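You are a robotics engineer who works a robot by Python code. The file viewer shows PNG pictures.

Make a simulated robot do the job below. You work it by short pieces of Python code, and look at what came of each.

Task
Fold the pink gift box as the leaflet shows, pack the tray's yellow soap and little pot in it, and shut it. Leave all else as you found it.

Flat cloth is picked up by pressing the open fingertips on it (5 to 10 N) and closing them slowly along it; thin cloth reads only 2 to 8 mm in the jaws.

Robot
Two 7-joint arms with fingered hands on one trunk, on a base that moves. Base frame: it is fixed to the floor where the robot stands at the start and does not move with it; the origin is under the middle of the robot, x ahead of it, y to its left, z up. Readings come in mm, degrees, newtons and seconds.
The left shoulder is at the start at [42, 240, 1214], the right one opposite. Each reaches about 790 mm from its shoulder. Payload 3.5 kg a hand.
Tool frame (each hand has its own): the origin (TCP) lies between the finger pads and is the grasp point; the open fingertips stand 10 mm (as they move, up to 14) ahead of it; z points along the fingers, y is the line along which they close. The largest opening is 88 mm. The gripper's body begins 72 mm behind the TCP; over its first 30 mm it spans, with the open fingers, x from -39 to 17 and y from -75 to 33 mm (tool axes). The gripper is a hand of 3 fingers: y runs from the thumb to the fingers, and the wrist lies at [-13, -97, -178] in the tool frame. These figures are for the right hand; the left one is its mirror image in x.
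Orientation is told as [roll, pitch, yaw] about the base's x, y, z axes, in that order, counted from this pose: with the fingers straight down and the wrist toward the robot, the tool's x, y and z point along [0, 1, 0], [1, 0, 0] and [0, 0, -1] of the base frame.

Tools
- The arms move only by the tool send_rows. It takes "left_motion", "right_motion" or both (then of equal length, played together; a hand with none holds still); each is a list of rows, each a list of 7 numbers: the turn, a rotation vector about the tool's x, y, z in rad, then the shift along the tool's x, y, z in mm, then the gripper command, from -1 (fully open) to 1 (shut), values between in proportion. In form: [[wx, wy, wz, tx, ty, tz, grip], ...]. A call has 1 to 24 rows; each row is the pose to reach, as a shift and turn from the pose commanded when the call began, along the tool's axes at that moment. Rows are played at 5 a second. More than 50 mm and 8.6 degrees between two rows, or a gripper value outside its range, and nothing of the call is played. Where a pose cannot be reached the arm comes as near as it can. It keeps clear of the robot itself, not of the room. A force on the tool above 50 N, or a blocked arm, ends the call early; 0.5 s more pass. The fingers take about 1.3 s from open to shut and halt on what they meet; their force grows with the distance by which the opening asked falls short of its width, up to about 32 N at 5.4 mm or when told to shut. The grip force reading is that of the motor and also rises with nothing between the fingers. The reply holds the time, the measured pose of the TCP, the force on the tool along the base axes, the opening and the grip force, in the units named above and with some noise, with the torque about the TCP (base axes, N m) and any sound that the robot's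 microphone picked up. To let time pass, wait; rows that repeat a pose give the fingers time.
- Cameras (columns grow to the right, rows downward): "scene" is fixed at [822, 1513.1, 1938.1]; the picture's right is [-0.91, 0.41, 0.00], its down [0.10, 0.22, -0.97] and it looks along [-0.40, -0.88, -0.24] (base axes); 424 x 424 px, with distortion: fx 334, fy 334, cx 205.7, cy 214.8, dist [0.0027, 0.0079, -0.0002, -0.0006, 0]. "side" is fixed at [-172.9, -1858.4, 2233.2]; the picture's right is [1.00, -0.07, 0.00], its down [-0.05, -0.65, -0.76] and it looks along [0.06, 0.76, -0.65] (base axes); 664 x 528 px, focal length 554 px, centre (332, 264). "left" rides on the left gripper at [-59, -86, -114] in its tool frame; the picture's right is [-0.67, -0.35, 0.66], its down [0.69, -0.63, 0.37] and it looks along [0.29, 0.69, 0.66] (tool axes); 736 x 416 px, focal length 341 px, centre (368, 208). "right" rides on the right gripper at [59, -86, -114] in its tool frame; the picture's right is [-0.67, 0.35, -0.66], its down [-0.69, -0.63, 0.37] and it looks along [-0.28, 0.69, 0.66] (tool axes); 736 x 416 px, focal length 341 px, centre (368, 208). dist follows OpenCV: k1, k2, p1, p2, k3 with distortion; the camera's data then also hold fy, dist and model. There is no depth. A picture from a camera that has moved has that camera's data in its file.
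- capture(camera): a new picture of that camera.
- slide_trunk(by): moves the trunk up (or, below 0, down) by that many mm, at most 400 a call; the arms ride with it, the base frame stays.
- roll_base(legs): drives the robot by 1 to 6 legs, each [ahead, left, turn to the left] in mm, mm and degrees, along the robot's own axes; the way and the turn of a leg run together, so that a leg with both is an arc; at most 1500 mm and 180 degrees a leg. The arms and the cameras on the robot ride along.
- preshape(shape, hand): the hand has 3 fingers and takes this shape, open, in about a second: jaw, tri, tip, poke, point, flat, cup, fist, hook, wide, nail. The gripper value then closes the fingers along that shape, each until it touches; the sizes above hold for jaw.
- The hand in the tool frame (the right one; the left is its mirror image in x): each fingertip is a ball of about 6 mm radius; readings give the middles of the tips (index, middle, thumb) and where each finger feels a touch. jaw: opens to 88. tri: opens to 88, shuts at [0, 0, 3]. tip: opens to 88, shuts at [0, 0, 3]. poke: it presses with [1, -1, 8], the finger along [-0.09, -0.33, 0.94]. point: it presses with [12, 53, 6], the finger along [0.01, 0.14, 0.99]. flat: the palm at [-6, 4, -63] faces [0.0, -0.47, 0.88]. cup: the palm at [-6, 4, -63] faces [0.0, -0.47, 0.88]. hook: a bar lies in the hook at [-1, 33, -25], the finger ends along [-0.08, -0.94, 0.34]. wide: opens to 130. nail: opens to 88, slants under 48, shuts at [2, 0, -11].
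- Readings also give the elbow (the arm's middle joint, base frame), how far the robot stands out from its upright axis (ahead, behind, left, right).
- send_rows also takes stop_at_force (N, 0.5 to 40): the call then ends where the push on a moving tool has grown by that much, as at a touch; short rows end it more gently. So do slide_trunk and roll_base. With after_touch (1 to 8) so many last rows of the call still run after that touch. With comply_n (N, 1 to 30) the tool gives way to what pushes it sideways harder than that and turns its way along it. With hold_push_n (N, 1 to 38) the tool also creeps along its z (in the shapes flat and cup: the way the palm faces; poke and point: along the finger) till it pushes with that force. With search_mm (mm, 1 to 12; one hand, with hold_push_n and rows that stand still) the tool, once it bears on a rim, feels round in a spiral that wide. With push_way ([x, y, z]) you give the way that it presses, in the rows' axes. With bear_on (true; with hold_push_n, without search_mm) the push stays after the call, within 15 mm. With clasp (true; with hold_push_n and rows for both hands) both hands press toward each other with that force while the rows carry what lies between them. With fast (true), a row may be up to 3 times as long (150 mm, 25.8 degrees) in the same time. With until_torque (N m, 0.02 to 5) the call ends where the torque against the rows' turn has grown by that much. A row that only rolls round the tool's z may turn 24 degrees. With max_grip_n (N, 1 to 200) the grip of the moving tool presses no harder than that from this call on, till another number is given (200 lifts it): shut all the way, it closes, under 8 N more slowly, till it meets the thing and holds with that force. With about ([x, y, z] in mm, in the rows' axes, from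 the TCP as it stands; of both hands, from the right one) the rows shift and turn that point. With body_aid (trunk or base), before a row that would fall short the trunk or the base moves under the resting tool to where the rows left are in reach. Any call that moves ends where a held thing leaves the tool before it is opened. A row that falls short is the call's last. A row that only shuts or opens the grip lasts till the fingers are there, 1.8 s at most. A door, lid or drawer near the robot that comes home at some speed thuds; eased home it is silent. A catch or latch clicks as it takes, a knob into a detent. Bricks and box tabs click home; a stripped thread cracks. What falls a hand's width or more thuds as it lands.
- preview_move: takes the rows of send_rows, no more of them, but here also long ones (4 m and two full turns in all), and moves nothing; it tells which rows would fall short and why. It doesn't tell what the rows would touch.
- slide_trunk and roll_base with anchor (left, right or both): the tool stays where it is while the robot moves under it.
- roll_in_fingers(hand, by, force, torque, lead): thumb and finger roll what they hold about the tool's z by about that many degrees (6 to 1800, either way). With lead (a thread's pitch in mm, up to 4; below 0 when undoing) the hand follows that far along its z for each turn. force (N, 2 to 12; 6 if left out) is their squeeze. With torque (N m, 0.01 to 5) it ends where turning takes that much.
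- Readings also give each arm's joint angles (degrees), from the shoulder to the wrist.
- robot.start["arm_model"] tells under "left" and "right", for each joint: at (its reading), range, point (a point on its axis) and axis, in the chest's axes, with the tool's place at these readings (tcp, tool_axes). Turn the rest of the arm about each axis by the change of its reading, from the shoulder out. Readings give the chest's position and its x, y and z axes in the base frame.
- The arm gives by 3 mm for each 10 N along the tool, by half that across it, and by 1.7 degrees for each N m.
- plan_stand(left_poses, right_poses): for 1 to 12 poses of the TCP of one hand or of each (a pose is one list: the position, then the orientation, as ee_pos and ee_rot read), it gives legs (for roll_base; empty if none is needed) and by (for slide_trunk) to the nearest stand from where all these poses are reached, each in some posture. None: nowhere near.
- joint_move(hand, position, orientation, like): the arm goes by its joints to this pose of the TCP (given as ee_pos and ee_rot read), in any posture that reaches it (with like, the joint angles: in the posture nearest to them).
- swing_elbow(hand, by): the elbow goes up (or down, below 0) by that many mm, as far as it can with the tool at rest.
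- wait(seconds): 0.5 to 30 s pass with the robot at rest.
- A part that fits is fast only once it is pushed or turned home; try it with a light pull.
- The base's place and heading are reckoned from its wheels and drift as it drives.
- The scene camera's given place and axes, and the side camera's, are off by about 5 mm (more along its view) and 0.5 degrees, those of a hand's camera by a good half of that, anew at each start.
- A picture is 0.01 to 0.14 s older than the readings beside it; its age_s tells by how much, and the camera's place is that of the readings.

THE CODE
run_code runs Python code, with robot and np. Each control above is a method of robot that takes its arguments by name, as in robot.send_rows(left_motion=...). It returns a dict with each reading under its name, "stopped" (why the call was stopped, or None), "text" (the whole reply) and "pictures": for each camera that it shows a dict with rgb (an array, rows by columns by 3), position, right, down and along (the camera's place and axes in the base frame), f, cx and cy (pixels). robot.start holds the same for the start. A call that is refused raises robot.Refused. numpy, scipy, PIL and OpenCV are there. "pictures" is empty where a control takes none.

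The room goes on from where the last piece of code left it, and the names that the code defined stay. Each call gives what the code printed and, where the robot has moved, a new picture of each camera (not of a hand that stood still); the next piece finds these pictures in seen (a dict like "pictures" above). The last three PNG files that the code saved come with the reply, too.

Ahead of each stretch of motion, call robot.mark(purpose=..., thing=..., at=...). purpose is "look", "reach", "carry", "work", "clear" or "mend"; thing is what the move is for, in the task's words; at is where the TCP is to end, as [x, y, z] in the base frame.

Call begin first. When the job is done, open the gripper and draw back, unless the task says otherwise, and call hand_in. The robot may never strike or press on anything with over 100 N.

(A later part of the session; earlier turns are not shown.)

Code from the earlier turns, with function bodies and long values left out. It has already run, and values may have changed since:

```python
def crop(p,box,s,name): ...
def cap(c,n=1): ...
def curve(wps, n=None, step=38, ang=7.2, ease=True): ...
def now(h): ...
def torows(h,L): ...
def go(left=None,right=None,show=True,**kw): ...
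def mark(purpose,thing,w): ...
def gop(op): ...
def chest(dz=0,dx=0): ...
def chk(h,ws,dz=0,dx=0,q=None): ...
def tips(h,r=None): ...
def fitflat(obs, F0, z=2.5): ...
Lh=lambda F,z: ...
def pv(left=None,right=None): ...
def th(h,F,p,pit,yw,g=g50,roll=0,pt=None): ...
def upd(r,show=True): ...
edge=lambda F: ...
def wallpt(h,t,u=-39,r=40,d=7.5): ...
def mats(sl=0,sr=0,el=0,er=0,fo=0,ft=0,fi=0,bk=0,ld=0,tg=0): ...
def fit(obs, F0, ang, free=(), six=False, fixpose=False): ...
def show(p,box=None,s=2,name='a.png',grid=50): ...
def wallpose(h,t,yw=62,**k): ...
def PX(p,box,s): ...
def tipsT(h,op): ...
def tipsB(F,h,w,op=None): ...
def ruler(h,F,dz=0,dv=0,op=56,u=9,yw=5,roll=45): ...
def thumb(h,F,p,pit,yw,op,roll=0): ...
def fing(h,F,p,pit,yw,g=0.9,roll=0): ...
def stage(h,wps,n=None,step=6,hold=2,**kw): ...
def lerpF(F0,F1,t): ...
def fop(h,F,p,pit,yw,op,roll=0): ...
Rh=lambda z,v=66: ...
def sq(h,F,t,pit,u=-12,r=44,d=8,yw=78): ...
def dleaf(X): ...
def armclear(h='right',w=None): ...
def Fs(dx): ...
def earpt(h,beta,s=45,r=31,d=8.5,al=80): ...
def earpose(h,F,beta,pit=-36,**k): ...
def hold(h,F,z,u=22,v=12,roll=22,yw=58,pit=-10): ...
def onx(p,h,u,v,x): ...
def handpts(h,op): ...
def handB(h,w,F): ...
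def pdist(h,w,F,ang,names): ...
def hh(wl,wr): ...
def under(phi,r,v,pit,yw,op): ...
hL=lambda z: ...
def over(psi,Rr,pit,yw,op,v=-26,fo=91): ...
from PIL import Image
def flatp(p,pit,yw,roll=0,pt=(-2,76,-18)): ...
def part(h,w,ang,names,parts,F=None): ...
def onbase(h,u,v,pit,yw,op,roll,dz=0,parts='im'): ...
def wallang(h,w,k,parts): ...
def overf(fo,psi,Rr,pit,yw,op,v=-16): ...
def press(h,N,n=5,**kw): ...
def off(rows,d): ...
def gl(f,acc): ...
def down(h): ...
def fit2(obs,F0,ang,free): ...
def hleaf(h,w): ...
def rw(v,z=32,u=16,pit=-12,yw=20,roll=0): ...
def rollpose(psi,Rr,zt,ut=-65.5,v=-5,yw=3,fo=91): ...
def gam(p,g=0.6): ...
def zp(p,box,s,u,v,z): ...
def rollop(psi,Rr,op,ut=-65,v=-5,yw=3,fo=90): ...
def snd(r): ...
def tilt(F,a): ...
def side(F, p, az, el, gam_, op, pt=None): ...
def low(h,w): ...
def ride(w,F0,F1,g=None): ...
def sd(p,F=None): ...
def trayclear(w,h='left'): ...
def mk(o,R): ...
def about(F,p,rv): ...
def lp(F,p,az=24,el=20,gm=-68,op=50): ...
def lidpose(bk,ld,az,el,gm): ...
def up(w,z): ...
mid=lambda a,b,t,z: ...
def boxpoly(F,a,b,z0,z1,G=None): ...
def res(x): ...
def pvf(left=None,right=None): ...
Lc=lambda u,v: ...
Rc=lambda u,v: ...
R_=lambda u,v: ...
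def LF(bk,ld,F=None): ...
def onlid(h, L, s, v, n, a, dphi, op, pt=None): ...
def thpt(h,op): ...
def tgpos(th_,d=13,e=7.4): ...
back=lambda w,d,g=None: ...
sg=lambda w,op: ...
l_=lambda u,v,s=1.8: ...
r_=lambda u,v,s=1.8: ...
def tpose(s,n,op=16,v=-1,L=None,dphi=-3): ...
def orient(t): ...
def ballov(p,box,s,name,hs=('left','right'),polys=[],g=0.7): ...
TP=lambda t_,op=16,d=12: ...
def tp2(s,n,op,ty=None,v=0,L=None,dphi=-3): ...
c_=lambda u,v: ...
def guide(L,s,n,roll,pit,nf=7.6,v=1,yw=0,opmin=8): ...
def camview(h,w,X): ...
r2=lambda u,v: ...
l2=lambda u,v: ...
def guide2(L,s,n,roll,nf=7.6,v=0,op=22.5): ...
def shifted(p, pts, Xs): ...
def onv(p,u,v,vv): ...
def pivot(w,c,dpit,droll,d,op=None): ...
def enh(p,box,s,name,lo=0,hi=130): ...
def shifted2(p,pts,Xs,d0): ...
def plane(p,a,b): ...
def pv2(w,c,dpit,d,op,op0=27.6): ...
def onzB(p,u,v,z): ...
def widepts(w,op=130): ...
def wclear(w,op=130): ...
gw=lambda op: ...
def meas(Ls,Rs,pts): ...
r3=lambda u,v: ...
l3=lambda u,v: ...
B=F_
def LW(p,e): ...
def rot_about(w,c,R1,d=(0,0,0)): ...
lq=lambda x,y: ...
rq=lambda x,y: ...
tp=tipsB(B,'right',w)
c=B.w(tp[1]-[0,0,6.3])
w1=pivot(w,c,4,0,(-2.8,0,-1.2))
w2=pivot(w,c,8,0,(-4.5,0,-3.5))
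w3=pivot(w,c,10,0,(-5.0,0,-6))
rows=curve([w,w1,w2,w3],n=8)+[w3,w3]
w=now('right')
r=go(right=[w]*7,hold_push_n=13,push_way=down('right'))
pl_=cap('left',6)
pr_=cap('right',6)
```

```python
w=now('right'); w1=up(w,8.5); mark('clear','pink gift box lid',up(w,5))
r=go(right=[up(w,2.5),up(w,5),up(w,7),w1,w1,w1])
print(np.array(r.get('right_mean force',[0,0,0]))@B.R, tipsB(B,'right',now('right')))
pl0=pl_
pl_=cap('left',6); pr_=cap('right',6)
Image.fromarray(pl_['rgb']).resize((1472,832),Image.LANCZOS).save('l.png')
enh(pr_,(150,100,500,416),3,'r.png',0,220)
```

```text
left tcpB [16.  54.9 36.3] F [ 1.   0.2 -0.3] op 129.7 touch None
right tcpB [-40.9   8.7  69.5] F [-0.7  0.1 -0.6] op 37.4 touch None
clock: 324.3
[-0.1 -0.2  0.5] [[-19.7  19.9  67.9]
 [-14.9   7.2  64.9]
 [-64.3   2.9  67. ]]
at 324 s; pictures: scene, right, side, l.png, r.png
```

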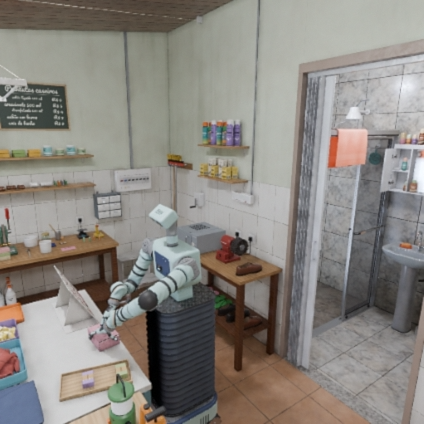

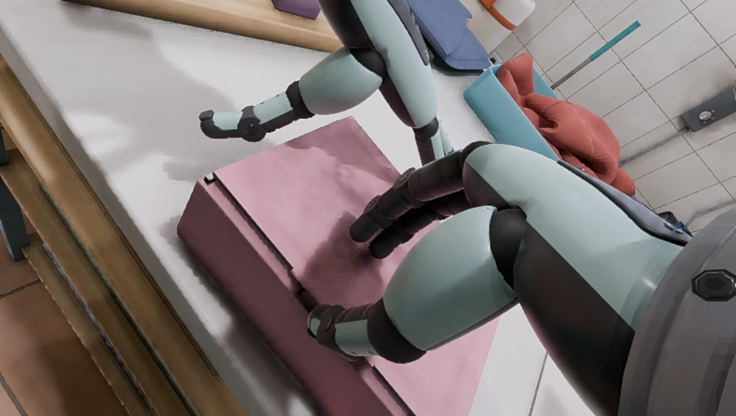

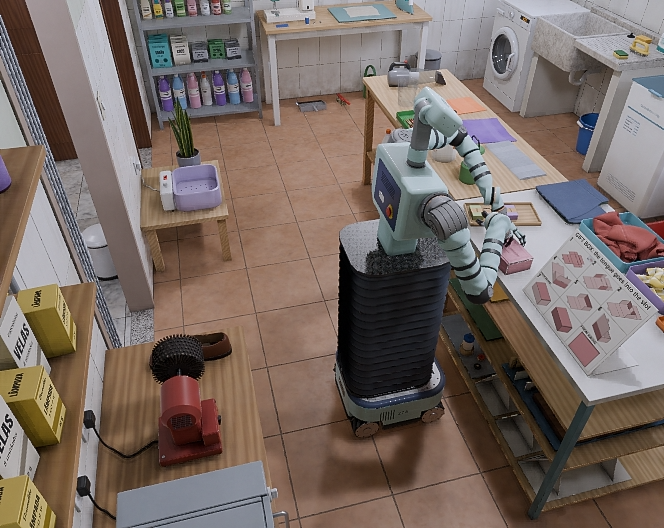

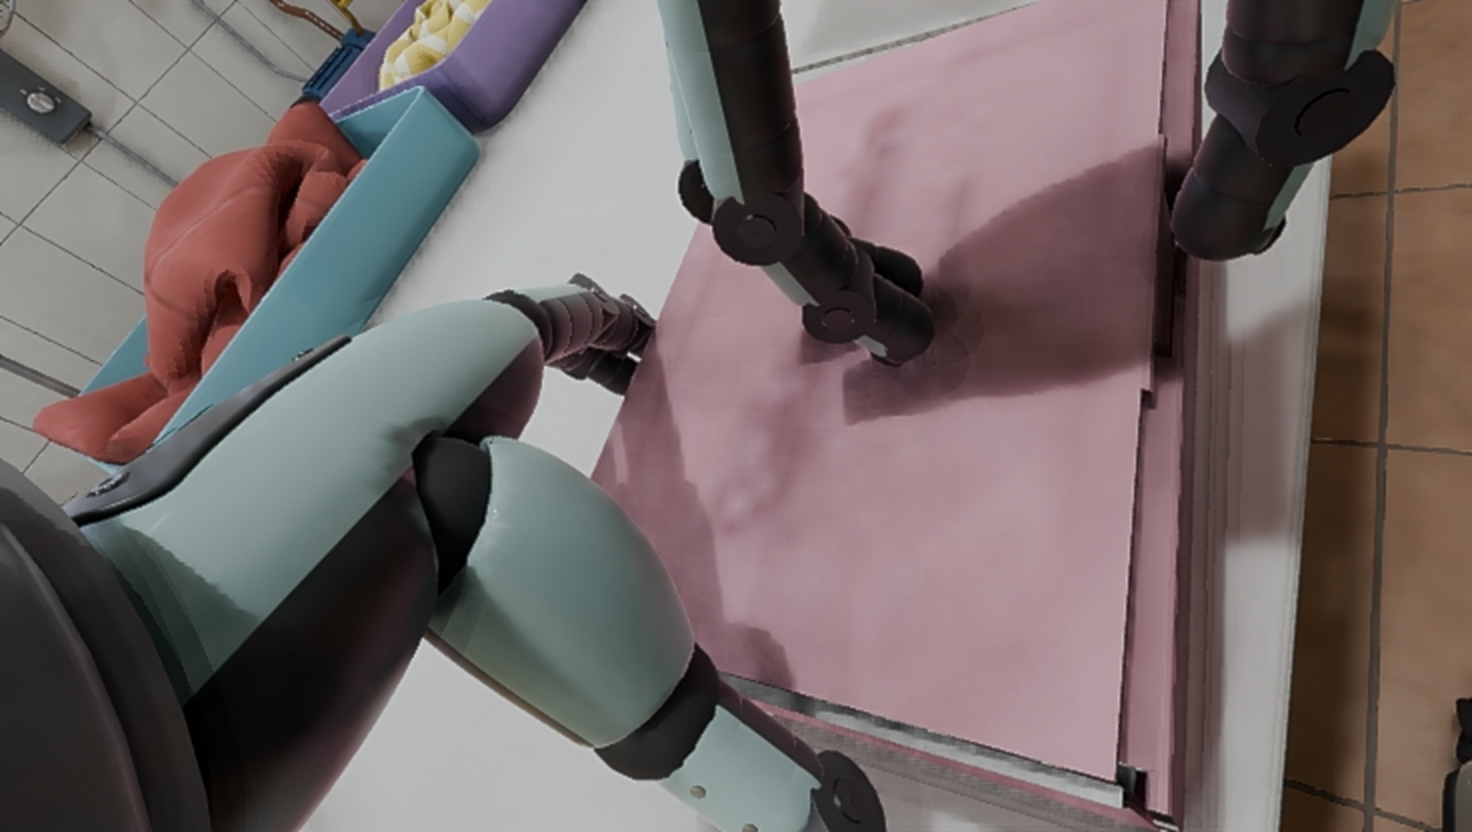

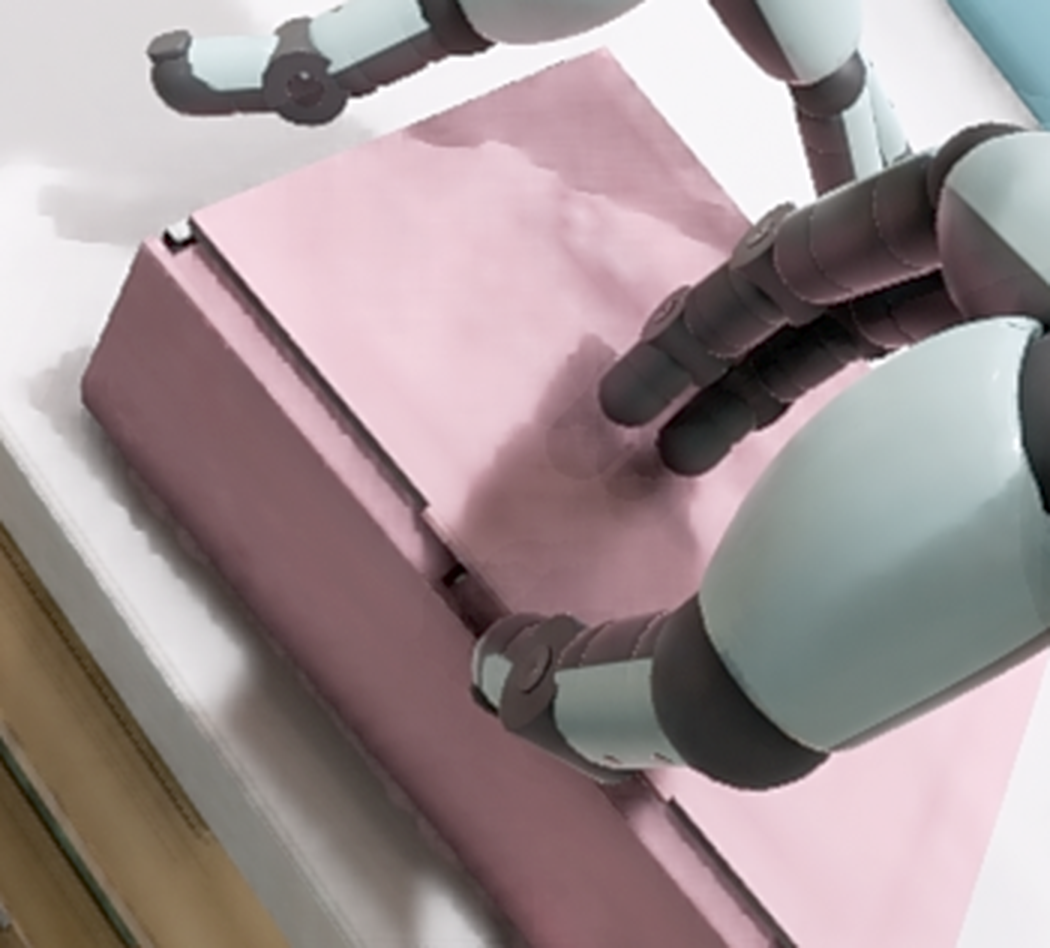

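```python
w=now('right'); w1=up(w,7); wl=now('left'); wl1=(wl[0]+B.R@np.array([6,4,5.]),wl[1],wl[2])
mark('clear','pink gift box',w1)
r=go(right=curve([w,w1],n=4)+[w1],left=curve([wl,wl1],n=4)+[wl1])
print(np.array(r.get('right_mean force',[0,0,0]))@B.R, tipsB(B,'right',now('right')))
pl_=cap('left',6); pr_=cap('right',6)
Image.fromarray(pl_['rgb']).resize((1472,832),Image.LANCZOS).save('l.png')
enh(pr_,(150,100,500,416),3,'r.png',0,220)
```

```text
left tcpB [21.6 59.4 41.2] F [ 1.   0.6 -0.8] op 129.7 touch None
right tcpB [-41.7   8.1  76.8] F [0.3 1.1 0. ] op 37.4 touch None
clock: 325.4
[0. 0. 0.] [[-20.4  19.3  75.2]
 [-15.7   6.6  72.2]
 [-65.1   2.3  74.3]]
at 325 s; pictures: scene, right, left, side, l.png, r.png
```

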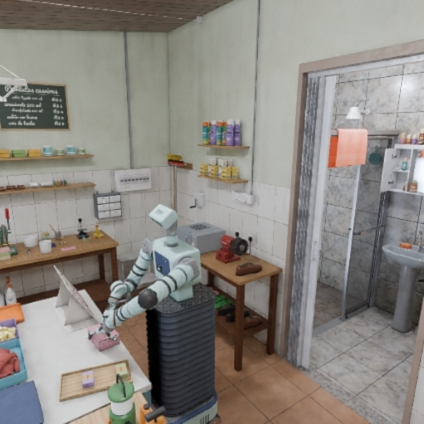

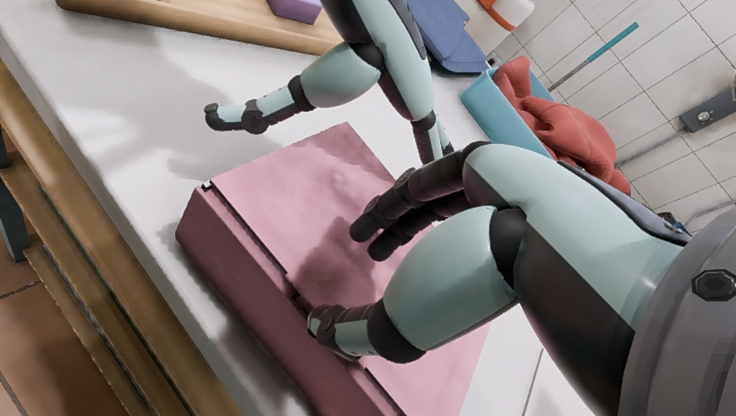

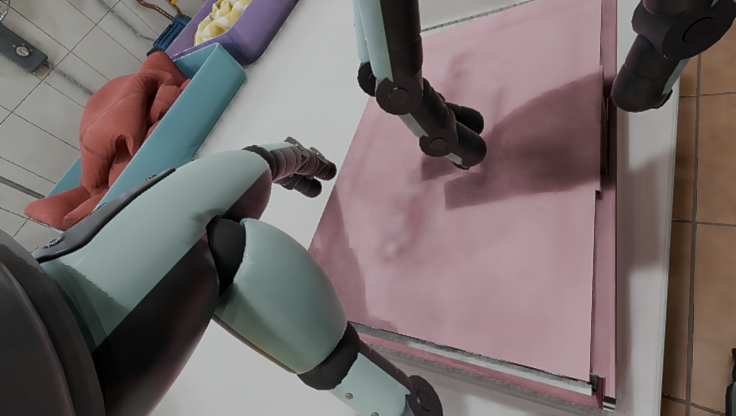

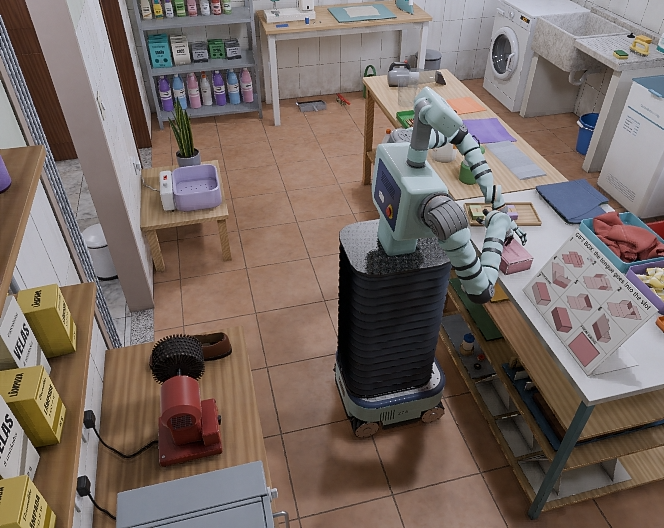

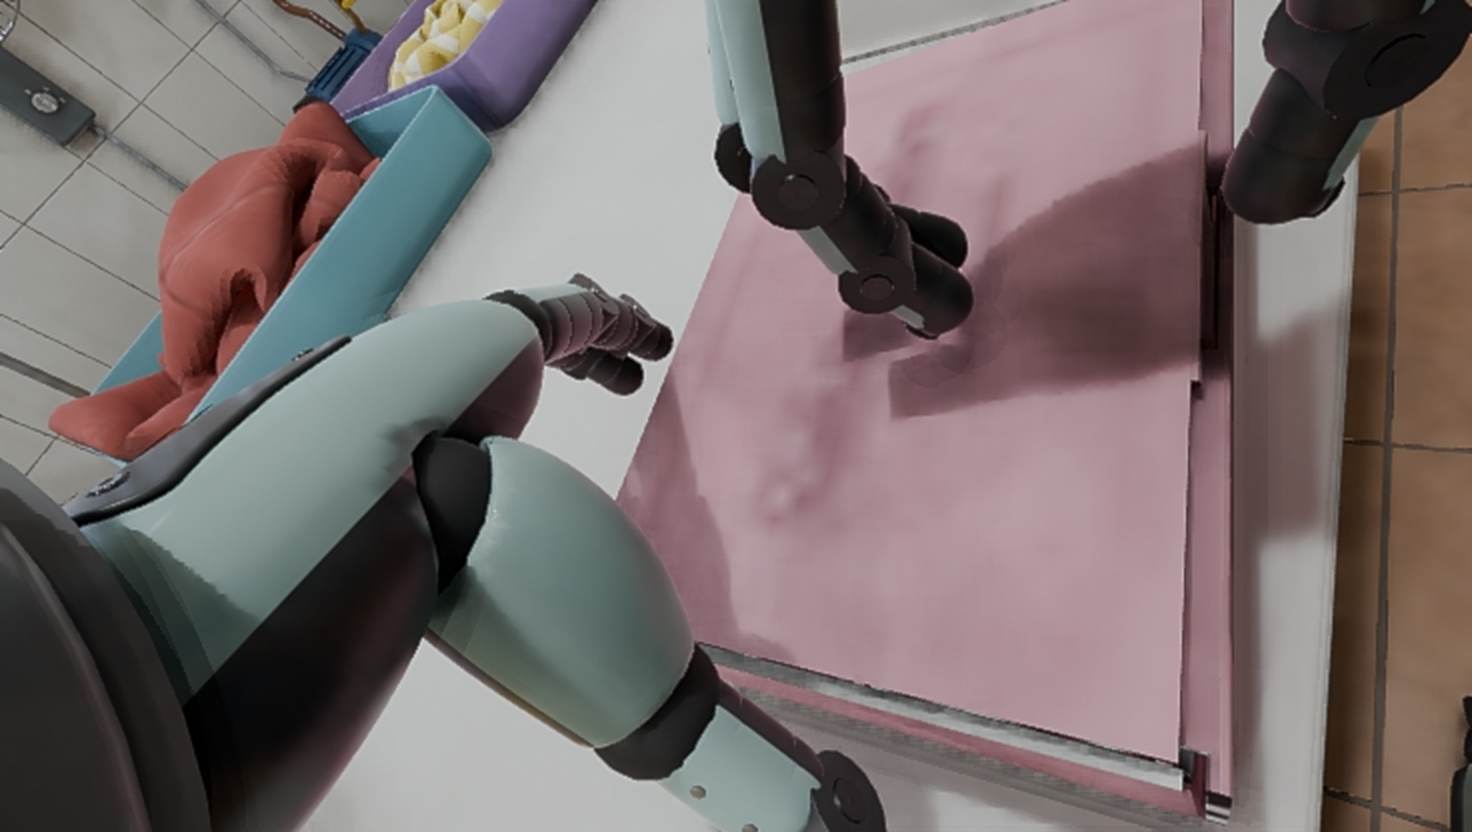

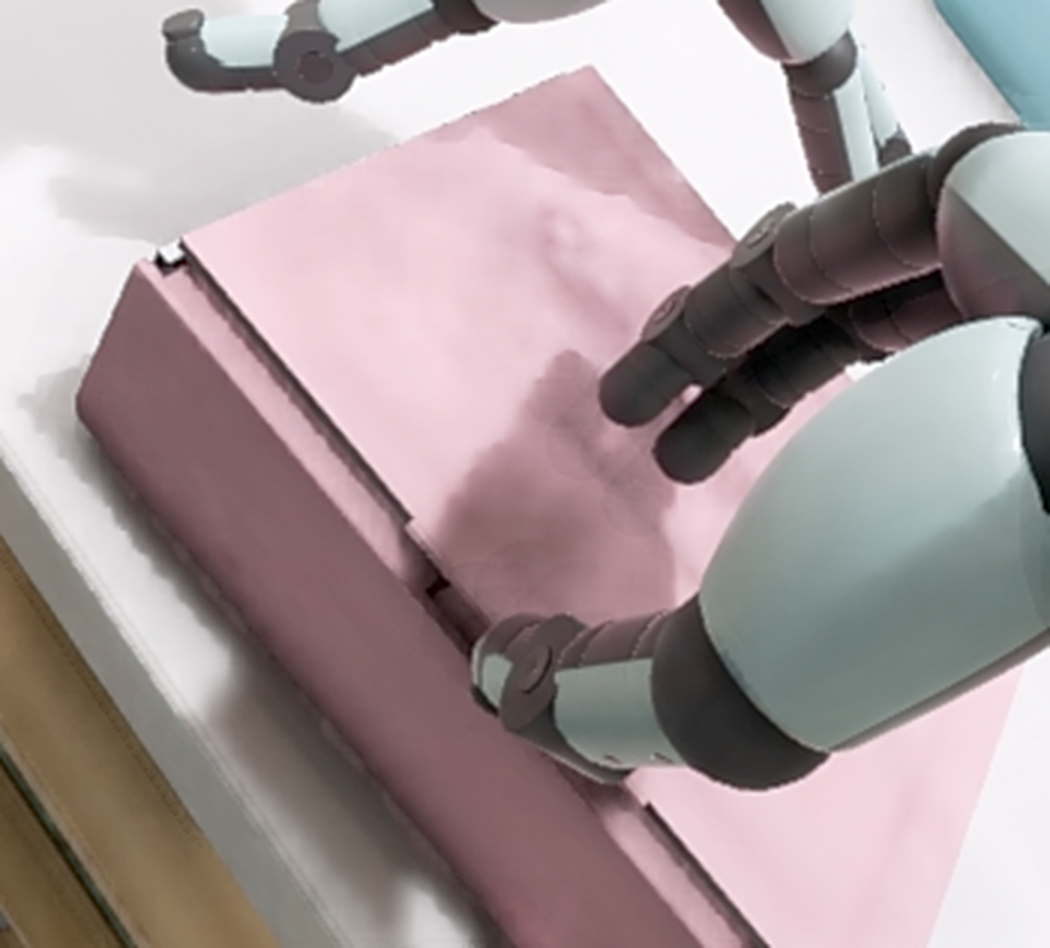

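```python
plA,prA=pl_,pr_
r=upd(robot.wait(seconds=4),False)
pl_=cap('left',6); pr_=cap('right',6)
def two(a,b,box,s,name,hi=200):
    ims=[]
    for p in (a,b):
        x=np.clip(p['rgb'].astype(float)/hi,0,1)**0.7*255
        im=Image.fromarray(x.astype(np.uint8)).crop(box); ims.append(np.array(im.resize((im.width*s,im.height*s),Image.LANCZOS)))
    Image.fromarray(np.hstack(ims)).save(name)
two(plA,pl_,(575,150,635,210),10,'l.png'); two(prA,pr_,(265,250,325,310),10,'r.png'); two(plA,pl_,(560,356,630,416),10,'l2.png')
```

```text
at 329 s; pictures: scene, side, l.png, r.png, l2.png
```

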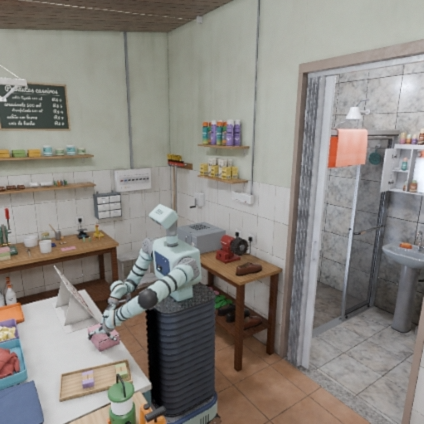

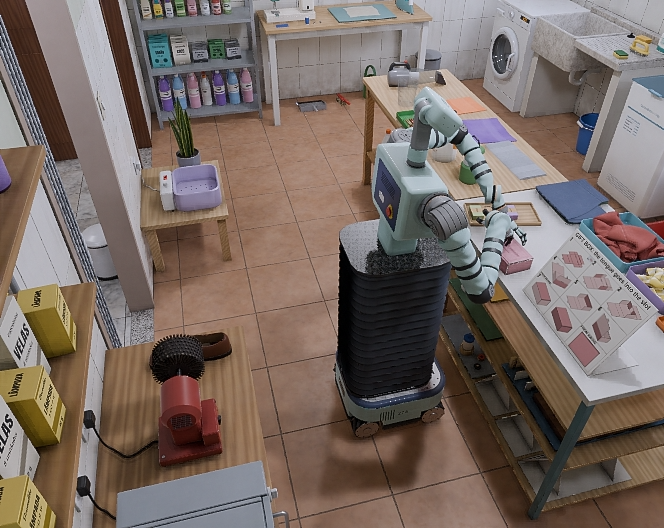

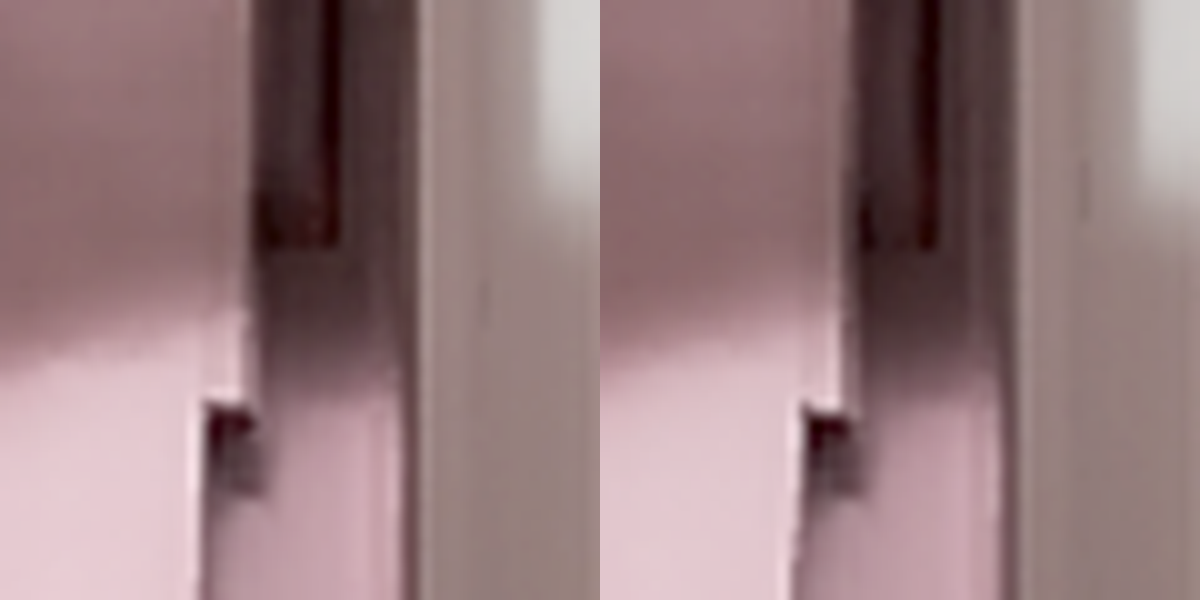

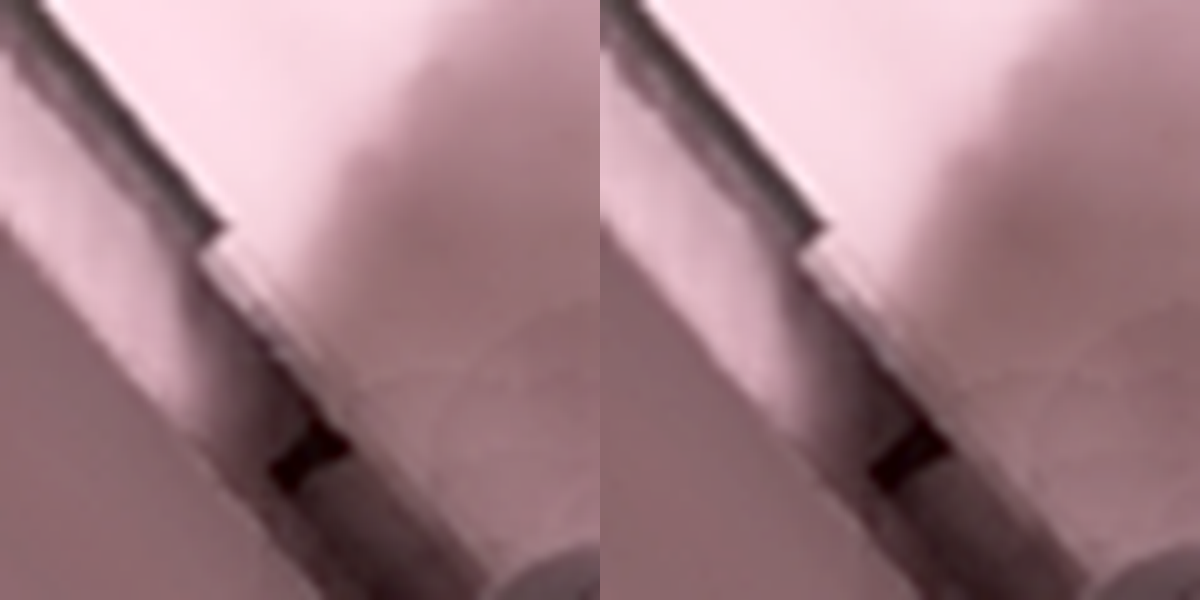

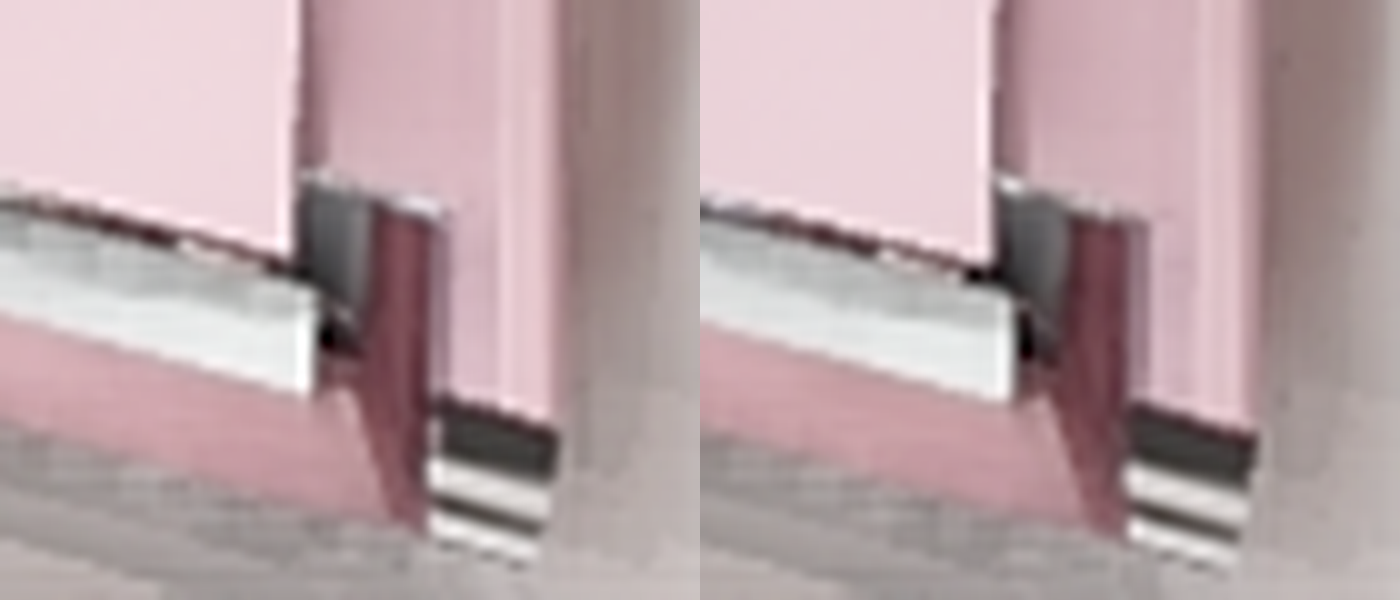

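```python
w=now('right'); wl=now('left')
off=lambda w,d,g=None:(w[0]+B.R@np.array(d,float),w[1],w[2] if g is None else g)
RW=[w,off(w,(-8,0,30),-0.2),off(w,(-45,-5,85),-1),off(w,(-75,-10,110),-1)]
LWp=[wl,off(wl,(4,6,40)),off(wl,(-5,35,105)),off(wl,(-45,70,150))]
rr=curve(RW,n=8); ll=curve(LWp,n=8)
pv=robot.preview_move(left_motion=torows('left',ll),right_motion=torows('right',rr)); print(pv['text'])
```

```text
every row is in reach
left fingertips at the last pose, as now bent (base frame): [[664.0, -112.0, 1006.0], [672.0, -101.0, 1002.0], [547.0, -34.0, 1006.0]]
right fingertips at the last pose, as now bent (base frame): [[566.0, -207.0, 988.0], [573.0, -219.0, 986.0], [527.0, -235.0, 987.0]]
at 329 s; pictures: scene, side
```

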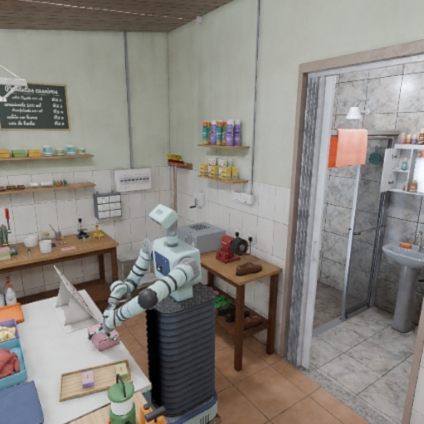

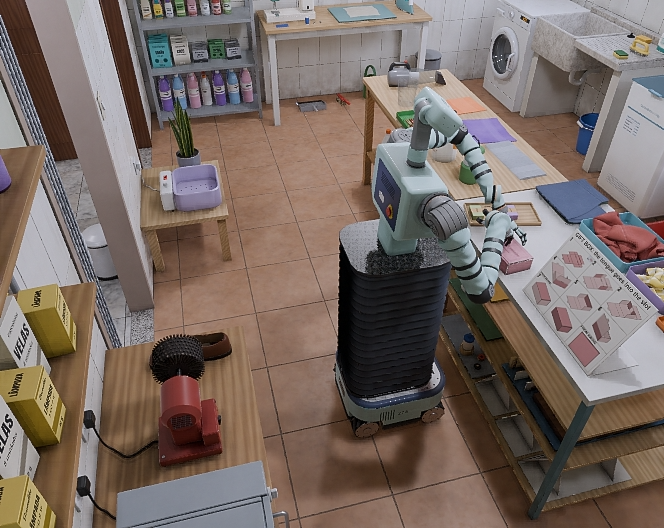

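```python
for a,b in zip(ll,rr):
    P,r_,n=widepts(a,130); Qr,s_,m=handB('right',b,B); D2=np.linalg.norm(P[:,None]-Qr[None],axis=2)-r_[:,None]-s_[None]
    print(round(D2.min()),wclear(a)[:2],hleaf('right',b),hleaf('left',a))
```

```text
42 (np.float64(8.2), 'i0.0') (182, 'm3.0') (211, 'i1.0')
49 (np.float64(31.2), 'i0.0') (186, 'm3.0') (213, 'i1.0')
58 (np.float64(54.7), 'm0.0') (191, 'm2.8') (220, 'i1.0')
69 (np.float64(76.5), 'm0.0') (195, 'm2.4') (231, 'i1.0')
79 (np.float64(96.0), 'm0.0') (199, 'm2.0') (242, 'i0.0')
86 (np.float64(113.5), 'm0.0') (205, 'm2.0') (255, 'i0.0')
94 (np.float64(126.6), 'm0.0') (212, 'm0.0') (271, 'i0.0')
98 (np.float64(131.3), 'm0.0') (216, 'm0.0') (279, 'i0.0')
at 329 s; pictures: none, as the robot has not moved
```

```python
mark('clear','pink gift box',rr[-1])
r=go(left=ll,right=rr)
pl_=cap('left',4); pr_=cap('right',4); ps=cap('side',4); pc=cap('scene',4)
Image.fromarray(pl_['rgb']).resize((1472,832),Image.LANCZOS).save('l.png')
Image.fromarray(pr_['rgb']).resize((1472,832),Image.LANCZOS).save('r.png')
crop(ps,(440,150,664,390),4,'s.png')
```

```text
left tcpB [-24.2 129.5 189.6] F [ 0.3 -0.3 -0.7] op 129.7 touch None
right tcpB [-116.    -3.6  187.8] F [0.3 1.1 0.6] op 87.9 touch None
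clock: 332.1
at 332 s; pictures: scene, right, left, side, l.png, r.png, s.png
```

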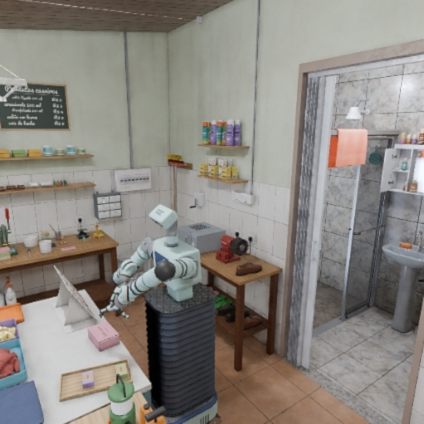

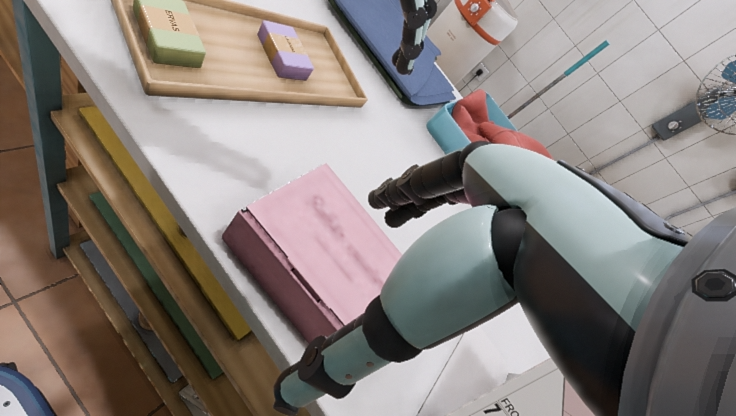

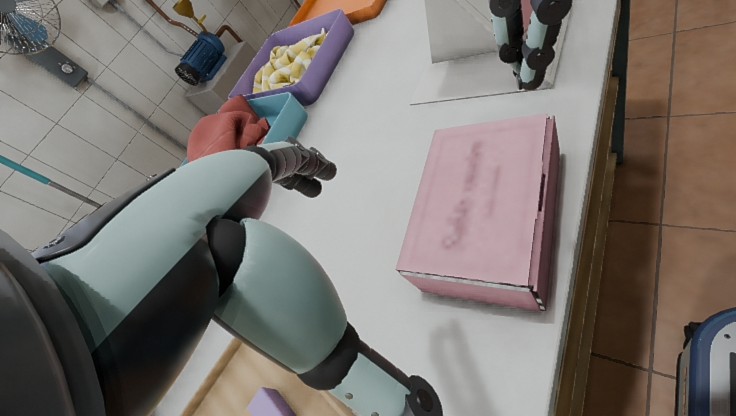

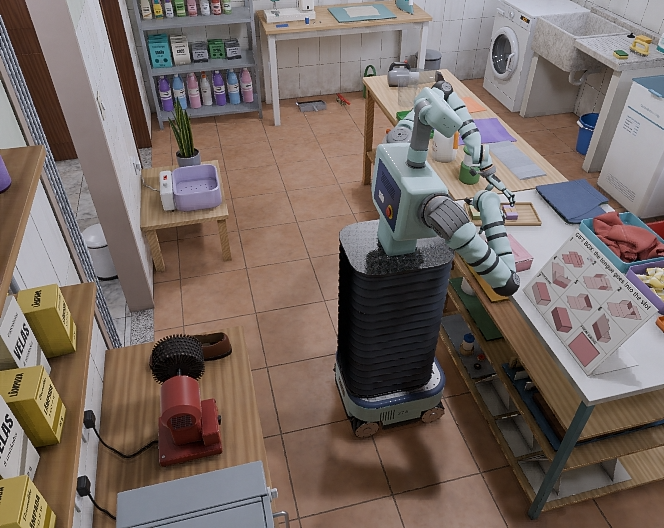

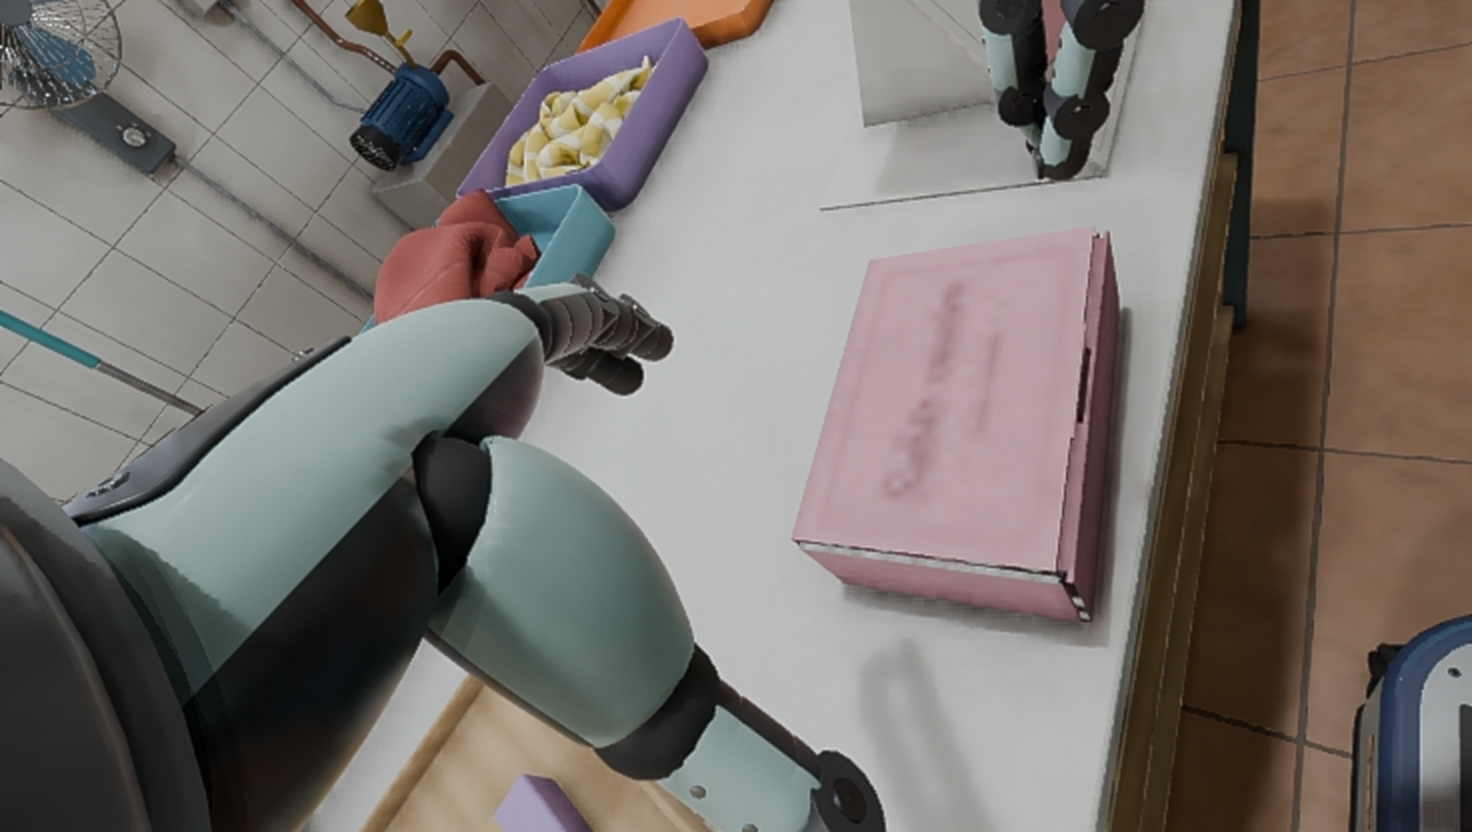

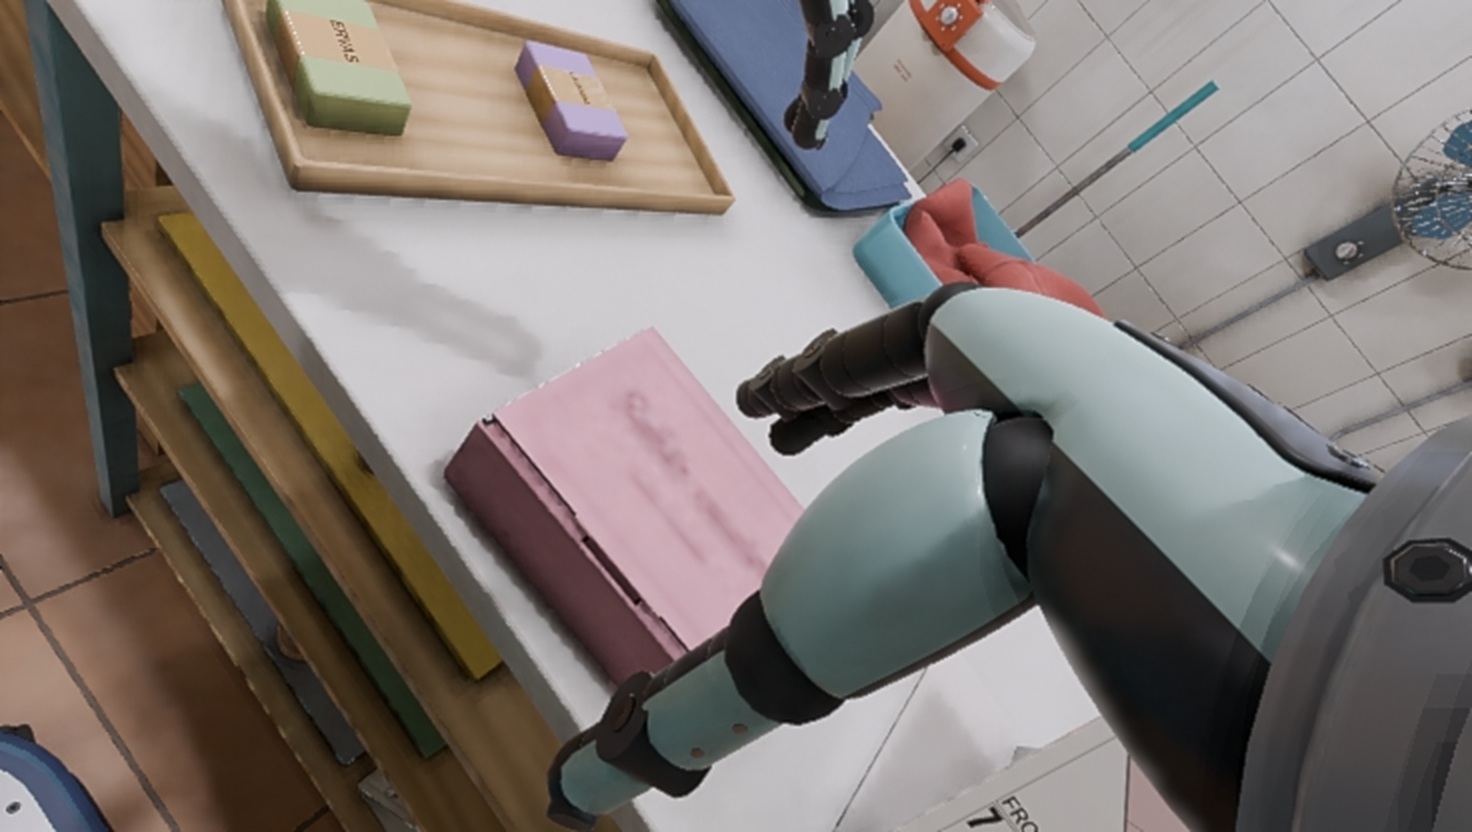

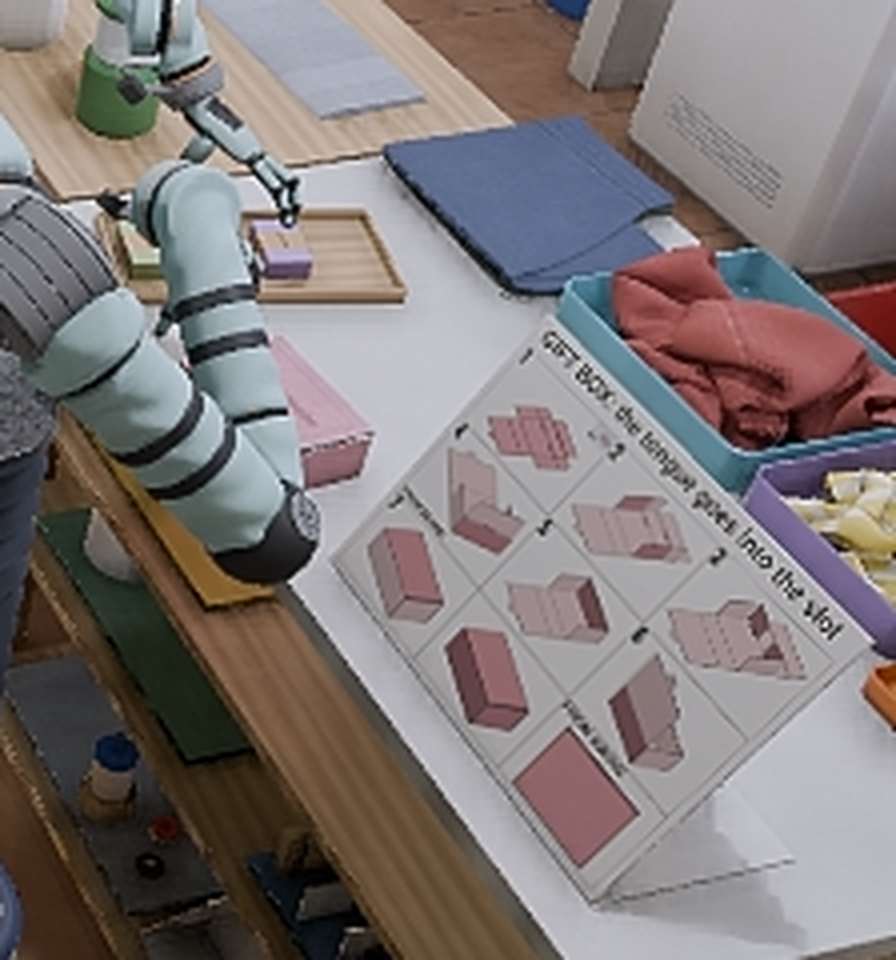

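```python
s0=robot.start['pictures']
def pair(a,b,box,s,name):
    ims=[np.array(crop(p,box,s,'tmp.jpg')) for p in (a,b)]; Image.fromarray(np.hstack(ims)).save(name)
pair(s0['side'],ps,(420,100,664,400),3,'s.png')
pair(s0['scene'],pc,(0,250,180,424),4,'c.png')
enh(pl_,(380,100,600,330),4,'l.png',0,220)
```

```text
at 332 s; pictures: s.png, c.png, l.png
```

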